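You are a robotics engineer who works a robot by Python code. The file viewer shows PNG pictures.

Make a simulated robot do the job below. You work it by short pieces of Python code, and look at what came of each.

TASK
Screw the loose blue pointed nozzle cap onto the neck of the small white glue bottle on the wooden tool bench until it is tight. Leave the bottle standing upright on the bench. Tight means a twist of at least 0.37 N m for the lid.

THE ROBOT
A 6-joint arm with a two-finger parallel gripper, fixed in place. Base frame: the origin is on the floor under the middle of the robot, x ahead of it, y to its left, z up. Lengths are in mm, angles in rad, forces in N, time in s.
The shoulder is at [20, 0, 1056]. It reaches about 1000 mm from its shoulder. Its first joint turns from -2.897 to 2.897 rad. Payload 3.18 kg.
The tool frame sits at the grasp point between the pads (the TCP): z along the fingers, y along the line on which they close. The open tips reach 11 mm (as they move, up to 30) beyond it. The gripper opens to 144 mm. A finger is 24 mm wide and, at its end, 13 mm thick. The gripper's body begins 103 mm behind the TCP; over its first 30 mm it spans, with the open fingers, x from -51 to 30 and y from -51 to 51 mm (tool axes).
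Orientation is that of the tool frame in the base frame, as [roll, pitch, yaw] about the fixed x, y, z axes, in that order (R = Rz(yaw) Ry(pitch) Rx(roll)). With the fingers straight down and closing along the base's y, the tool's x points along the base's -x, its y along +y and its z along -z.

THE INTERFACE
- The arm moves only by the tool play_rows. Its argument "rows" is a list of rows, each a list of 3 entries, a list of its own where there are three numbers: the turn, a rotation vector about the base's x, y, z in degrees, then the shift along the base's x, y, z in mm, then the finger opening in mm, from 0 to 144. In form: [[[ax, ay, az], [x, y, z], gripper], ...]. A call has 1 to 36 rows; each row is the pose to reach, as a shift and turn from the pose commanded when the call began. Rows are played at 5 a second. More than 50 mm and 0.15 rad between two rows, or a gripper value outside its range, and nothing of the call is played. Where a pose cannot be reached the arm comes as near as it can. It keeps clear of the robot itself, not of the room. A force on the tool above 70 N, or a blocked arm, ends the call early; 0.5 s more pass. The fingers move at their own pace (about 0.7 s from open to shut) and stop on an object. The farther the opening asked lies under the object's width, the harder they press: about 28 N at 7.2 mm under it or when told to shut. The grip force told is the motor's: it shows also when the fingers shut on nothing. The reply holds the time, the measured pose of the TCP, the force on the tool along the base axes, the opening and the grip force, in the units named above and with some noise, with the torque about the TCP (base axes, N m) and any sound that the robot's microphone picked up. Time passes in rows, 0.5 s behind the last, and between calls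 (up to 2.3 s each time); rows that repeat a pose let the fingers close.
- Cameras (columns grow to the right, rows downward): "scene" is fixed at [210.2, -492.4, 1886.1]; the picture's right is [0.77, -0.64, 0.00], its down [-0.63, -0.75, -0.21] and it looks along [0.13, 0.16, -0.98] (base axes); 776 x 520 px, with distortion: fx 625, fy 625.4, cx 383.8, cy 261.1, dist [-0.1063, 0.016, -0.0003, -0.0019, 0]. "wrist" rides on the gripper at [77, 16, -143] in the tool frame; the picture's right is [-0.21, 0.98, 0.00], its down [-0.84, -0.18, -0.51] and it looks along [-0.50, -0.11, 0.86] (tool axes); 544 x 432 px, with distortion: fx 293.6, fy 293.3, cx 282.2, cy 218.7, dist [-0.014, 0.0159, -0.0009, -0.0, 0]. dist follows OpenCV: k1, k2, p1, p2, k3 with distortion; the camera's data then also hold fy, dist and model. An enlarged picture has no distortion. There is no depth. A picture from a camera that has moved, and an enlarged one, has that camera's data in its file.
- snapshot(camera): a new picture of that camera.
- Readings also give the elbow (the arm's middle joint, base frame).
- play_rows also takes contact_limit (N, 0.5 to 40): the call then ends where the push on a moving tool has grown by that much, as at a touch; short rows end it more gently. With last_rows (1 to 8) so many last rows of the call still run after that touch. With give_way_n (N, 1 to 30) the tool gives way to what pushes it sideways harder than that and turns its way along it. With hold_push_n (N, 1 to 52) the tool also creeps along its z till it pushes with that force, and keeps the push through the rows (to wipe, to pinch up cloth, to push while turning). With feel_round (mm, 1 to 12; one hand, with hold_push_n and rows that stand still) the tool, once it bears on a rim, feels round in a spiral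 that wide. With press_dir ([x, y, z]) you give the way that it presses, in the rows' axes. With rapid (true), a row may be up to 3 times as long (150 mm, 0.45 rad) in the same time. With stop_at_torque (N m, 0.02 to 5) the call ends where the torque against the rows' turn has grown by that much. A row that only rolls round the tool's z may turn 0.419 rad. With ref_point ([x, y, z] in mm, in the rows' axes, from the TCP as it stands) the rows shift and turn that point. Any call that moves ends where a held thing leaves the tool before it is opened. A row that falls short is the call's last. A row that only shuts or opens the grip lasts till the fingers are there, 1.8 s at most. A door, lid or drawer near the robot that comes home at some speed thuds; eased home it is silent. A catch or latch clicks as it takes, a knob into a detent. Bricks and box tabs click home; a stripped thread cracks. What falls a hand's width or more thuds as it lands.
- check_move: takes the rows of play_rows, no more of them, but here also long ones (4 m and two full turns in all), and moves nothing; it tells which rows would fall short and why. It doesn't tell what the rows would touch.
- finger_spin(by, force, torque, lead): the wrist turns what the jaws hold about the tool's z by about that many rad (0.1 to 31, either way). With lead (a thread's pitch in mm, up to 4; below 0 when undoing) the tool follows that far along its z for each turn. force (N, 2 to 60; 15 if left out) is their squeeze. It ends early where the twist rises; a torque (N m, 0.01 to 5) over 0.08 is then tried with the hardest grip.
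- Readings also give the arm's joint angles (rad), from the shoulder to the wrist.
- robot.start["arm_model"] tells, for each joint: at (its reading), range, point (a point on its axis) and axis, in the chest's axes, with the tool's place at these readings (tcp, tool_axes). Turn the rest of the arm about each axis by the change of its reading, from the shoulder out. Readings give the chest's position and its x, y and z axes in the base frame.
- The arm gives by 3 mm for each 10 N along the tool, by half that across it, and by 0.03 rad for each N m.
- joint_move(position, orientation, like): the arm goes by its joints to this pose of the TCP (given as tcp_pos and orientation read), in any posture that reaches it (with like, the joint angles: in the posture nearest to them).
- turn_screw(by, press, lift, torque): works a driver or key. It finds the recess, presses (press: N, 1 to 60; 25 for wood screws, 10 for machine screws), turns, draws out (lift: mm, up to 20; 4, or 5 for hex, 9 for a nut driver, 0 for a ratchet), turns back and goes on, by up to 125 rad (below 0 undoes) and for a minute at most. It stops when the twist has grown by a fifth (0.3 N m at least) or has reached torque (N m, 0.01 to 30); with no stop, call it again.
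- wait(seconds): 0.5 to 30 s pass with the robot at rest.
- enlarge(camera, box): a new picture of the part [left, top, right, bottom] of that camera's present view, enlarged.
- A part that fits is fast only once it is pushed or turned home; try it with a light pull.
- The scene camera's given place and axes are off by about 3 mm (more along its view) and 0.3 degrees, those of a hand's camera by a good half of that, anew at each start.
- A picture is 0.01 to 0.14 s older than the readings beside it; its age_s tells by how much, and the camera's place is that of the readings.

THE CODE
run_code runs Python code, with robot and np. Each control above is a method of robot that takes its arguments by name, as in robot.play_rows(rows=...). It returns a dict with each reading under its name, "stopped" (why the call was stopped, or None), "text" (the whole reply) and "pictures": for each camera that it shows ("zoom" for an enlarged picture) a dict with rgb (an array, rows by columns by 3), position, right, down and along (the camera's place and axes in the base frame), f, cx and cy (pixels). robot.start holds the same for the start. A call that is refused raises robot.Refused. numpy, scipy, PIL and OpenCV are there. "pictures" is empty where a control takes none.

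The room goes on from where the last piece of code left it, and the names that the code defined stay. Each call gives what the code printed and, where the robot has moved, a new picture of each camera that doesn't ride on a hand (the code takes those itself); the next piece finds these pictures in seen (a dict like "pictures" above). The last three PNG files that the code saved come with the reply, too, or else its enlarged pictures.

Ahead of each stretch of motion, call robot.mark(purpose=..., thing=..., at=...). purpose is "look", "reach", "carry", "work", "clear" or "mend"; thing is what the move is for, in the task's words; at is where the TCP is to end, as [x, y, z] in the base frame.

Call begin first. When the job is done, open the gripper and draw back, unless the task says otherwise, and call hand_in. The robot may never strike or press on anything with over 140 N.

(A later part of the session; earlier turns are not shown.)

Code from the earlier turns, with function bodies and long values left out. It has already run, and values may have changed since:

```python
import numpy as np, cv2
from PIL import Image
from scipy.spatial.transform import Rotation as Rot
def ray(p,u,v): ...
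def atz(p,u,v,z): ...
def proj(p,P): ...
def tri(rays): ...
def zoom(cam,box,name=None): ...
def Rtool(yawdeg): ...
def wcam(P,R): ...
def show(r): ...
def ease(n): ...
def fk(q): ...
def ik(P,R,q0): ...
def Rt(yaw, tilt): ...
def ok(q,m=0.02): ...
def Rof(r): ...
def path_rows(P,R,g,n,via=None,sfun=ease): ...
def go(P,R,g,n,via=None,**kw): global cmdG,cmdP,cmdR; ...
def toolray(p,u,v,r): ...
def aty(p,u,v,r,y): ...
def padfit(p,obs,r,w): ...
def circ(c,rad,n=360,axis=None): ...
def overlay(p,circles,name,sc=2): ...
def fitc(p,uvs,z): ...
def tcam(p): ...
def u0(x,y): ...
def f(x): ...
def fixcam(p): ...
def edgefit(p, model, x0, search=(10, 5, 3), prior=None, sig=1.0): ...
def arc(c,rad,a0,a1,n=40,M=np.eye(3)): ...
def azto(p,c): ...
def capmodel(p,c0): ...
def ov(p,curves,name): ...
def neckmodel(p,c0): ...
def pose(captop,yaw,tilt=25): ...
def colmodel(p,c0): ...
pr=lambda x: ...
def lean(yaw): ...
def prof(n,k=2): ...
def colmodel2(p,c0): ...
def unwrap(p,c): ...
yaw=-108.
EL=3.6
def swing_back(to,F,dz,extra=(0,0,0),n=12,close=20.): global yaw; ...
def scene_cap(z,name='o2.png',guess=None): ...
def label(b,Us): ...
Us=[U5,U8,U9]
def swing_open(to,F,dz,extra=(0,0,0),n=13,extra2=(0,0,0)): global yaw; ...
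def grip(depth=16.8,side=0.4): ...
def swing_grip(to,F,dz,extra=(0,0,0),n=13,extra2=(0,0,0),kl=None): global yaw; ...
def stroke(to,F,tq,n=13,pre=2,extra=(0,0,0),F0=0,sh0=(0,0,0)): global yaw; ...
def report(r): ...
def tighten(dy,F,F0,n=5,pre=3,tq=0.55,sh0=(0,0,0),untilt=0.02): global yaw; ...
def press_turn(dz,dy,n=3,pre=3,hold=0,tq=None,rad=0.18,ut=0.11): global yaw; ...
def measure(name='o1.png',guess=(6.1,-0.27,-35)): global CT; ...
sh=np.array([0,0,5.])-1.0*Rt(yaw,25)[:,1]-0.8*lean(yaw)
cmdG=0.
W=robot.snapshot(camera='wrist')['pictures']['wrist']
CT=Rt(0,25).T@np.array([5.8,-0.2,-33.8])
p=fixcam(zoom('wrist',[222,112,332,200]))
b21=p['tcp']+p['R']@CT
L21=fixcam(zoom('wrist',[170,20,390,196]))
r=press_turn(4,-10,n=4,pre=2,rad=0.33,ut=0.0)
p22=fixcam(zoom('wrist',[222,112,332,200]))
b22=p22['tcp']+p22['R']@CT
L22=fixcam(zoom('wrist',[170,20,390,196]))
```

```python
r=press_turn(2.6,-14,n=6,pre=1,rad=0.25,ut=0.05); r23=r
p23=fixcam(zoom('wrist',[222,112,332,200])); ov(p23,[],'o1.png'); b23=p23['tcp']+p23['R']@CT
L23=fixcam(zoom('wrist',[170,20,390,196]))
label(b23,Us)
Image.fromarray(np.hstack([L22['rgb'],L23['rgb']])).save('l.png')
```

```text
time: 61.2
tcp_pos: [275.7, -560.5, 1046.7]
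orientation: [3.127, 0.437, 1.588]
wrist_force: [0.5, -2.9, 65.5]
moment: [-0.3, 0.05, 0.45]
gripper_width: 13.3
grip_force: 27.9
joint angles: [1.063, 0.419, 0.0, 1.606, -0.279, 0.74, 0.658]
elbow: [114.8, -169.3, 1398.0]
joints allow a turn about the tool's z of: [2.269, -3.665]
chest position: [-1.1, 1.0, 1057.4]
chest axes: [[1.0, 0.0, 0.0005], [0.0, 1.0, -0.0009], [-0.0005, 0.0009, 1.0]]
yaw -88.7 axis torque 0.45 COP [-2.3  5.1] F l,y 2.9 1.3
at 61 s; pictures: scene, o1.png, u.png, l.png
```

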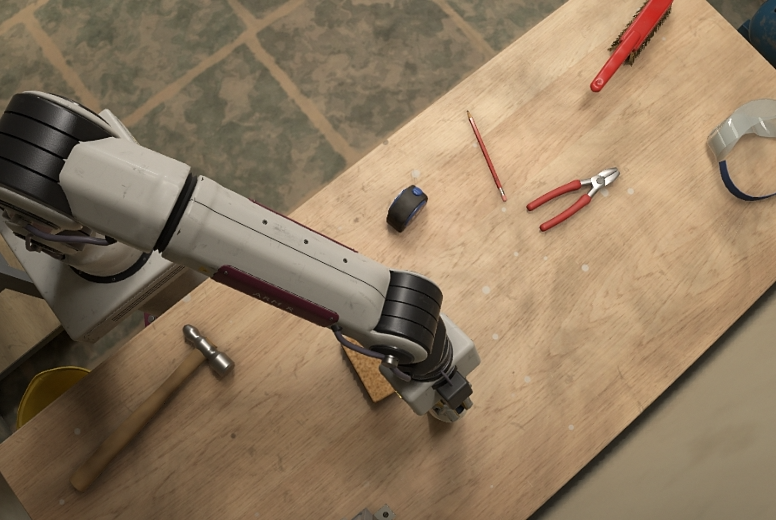

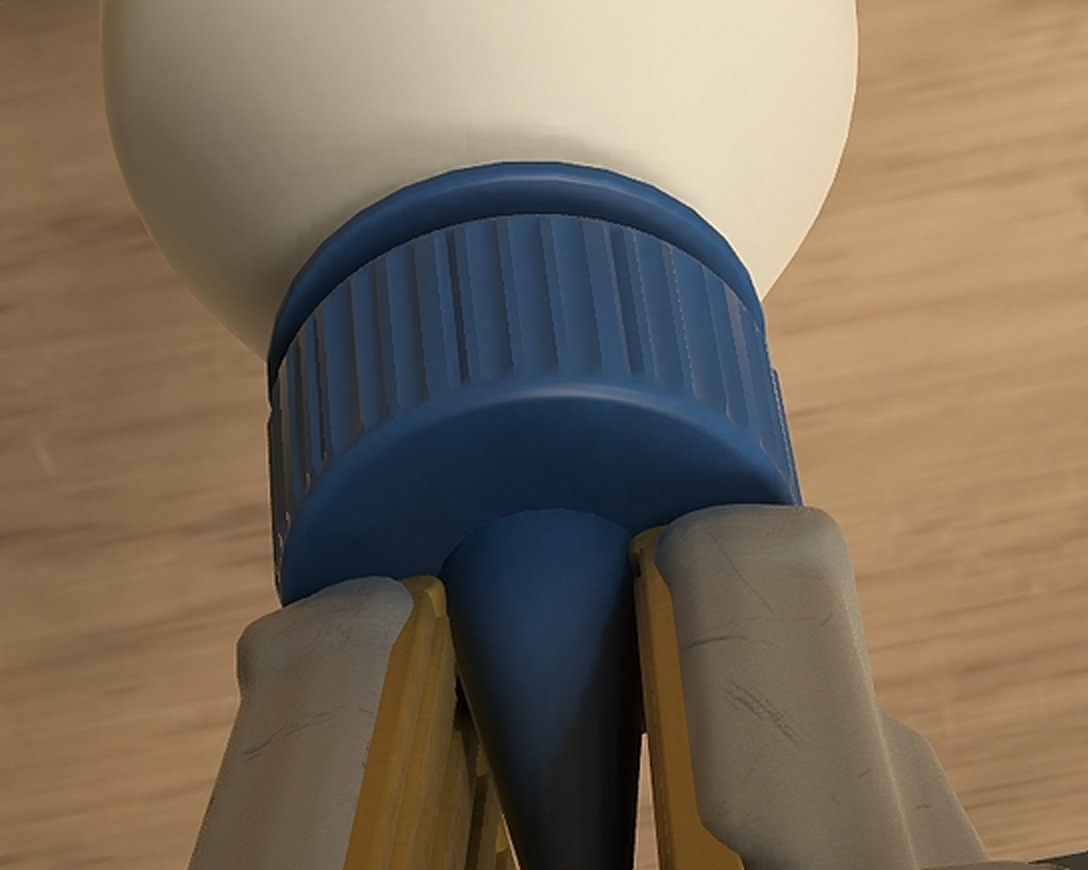

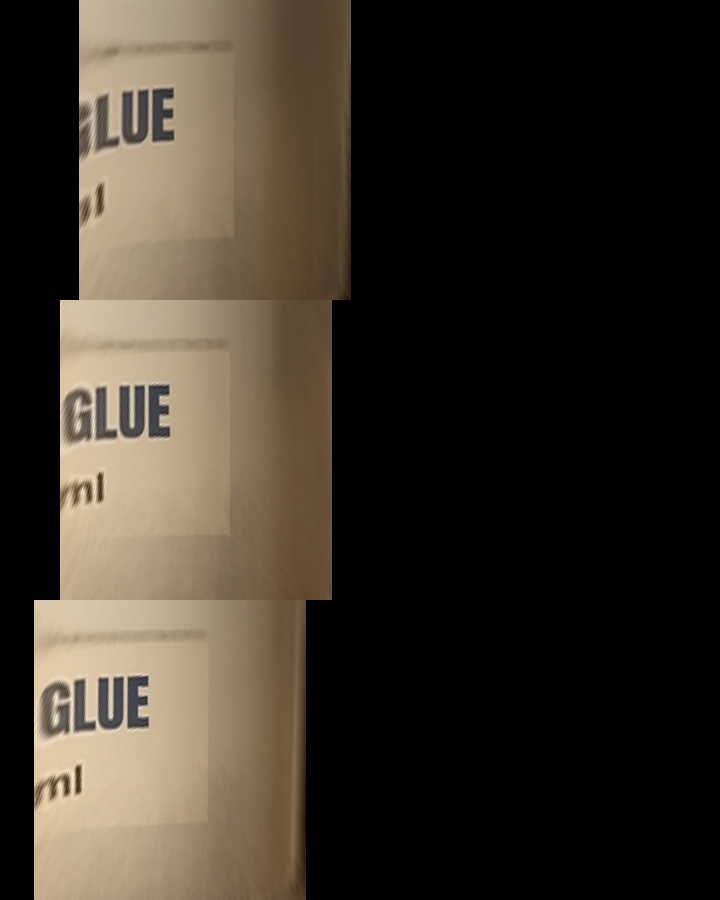

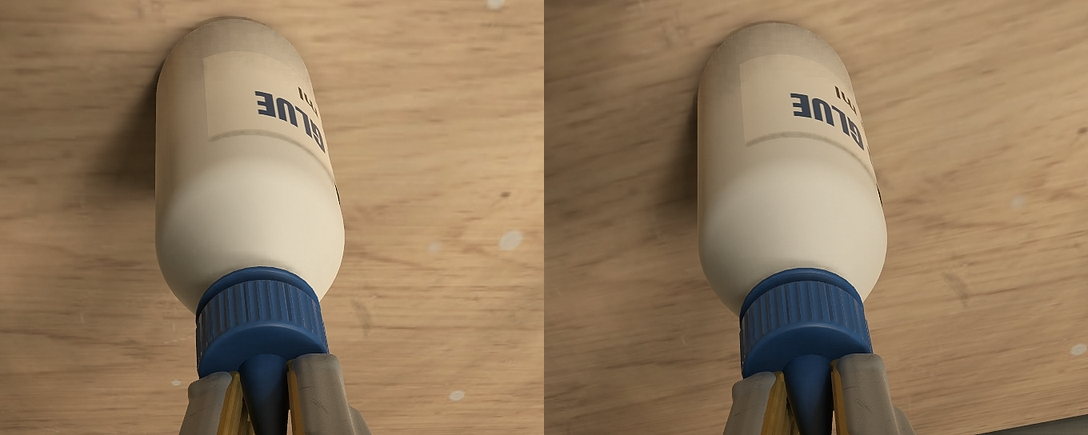

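```python
ref=Rt(yaw,25)@CT-EL*lean(yaw)+[0,0,-6]
u=27*0.085+2.6*0.05
rv=Rot.from_matrix(Rt(yaw,25)@Rt(yaw,25-u).T).as_rotvec(degrees=True)
sh=np.array([0,0,33.5])+6.2*lean(-70)
rows=[[(rv*s).tolist(),(sh*s).tolist(),cmdG] for s in (.2,.45,.7,.9,1)]
rows.append([rv.tolist(),sh.tolist(),24.])
for s in ease(8):
    back=np.array([0,0,95.])*(1.5*s-0.5*s*s)-90*lean(yaw)*(0.3*s+0.7*s*s)
    rows.append([rv.tolist(),(sh+back).tolist(),float(24+66*s)])
c=robot.check_move(rows=rows,ref_point=ref.tolist())['text']; print(c)
assert 'every row' in c
robot.mark(purpose='clear',thing='blue nozzle cap',at=(np.array(r['tcp_pos'])+back).tolist())
r=robot.play_rows(rows=rows,ref_point=ref.tolist()); show(r)
W=robot.snapshot(camera='wrist')['pictures']['wrist']; Image.fromarray(W['rgb']).resize((1088,864),Image.LANCZOS).rotate(180).save('w.png')
uv=proj(fixcam(W),[276,-567,1015])[0]
z=zoom('wrist',[int(uv[0]-50),int(uv[1]-40),int(uv[0]+50),int(uv[1]+40)]); Image.fromarray(z['rgb']).rotate(180).save('z.png')
sF=zoom('scene',[400,370,490,440],'sF.png')
```

```text
every row is in reach
time: 64.9
tcp_pos: [273.2, -471.7, 1140.7]
orientation: [-3.138, 0.431, 1.574]
wrist_force: [0.3, -0.8, 0.1]
moment: [0.0, 0.0, 0.0]
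gripper_width: 90.1
grip_force: 0.0
joint angles: [0.958, 0.176, 0.0, 1.67, -0.3, 0.956, 0.744]
elbow: [81.0, -88.4, 1435.4]
joints allow a turn about the tool's z of: [2.269, -3.665]
chest position: [-0.1, -0.9, 1055.3]
chest axes: [[1.0, 0.0, 0.0], [0.0, 1.0, 0.0], [0.0, 0.0, 1.0]]
at 65 s; pictures: scene, w.png, z.png, sF.png
```

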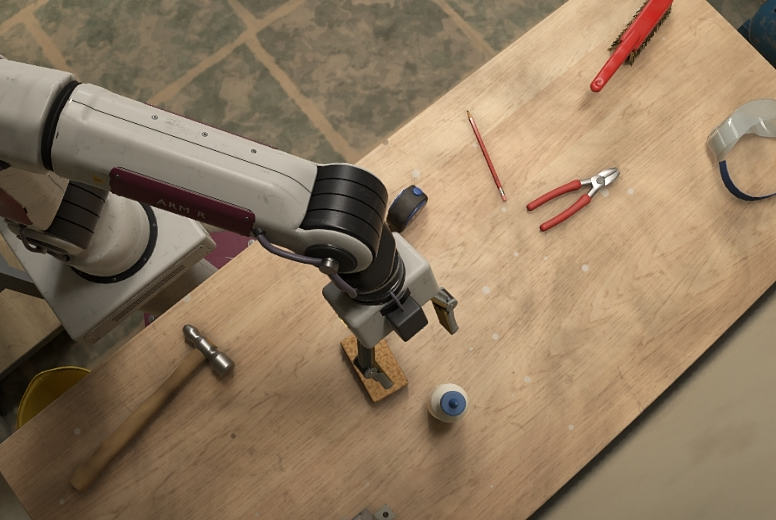

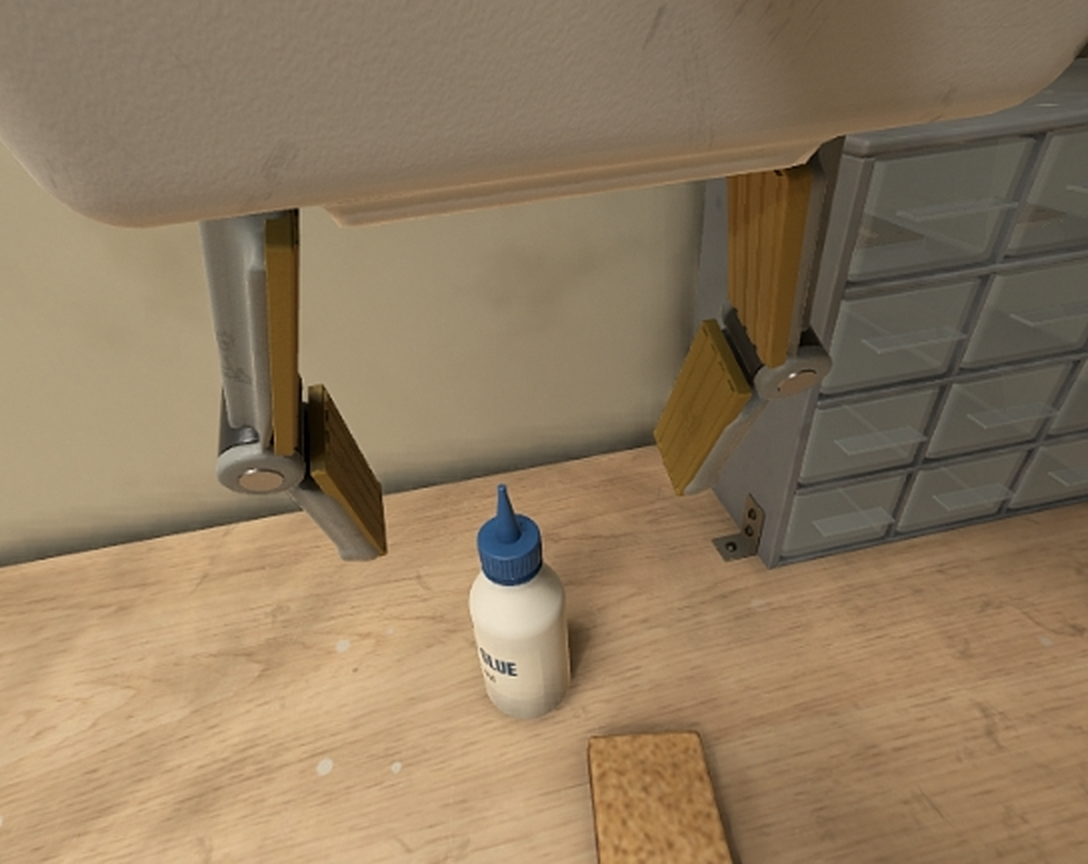

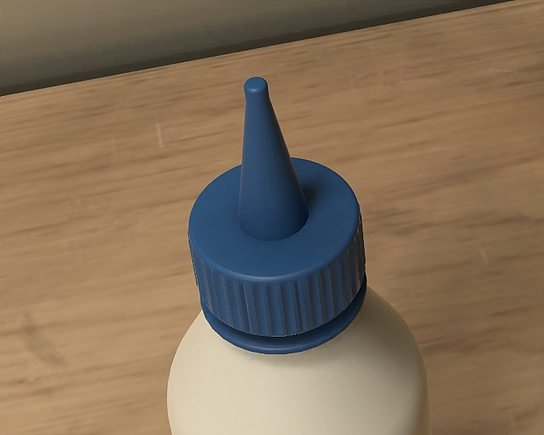

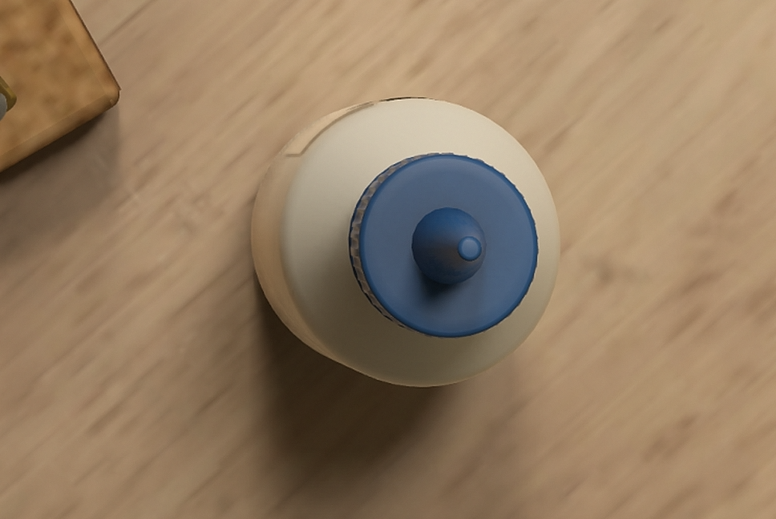

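Request:
hand_in()

```text
Handed in.
```

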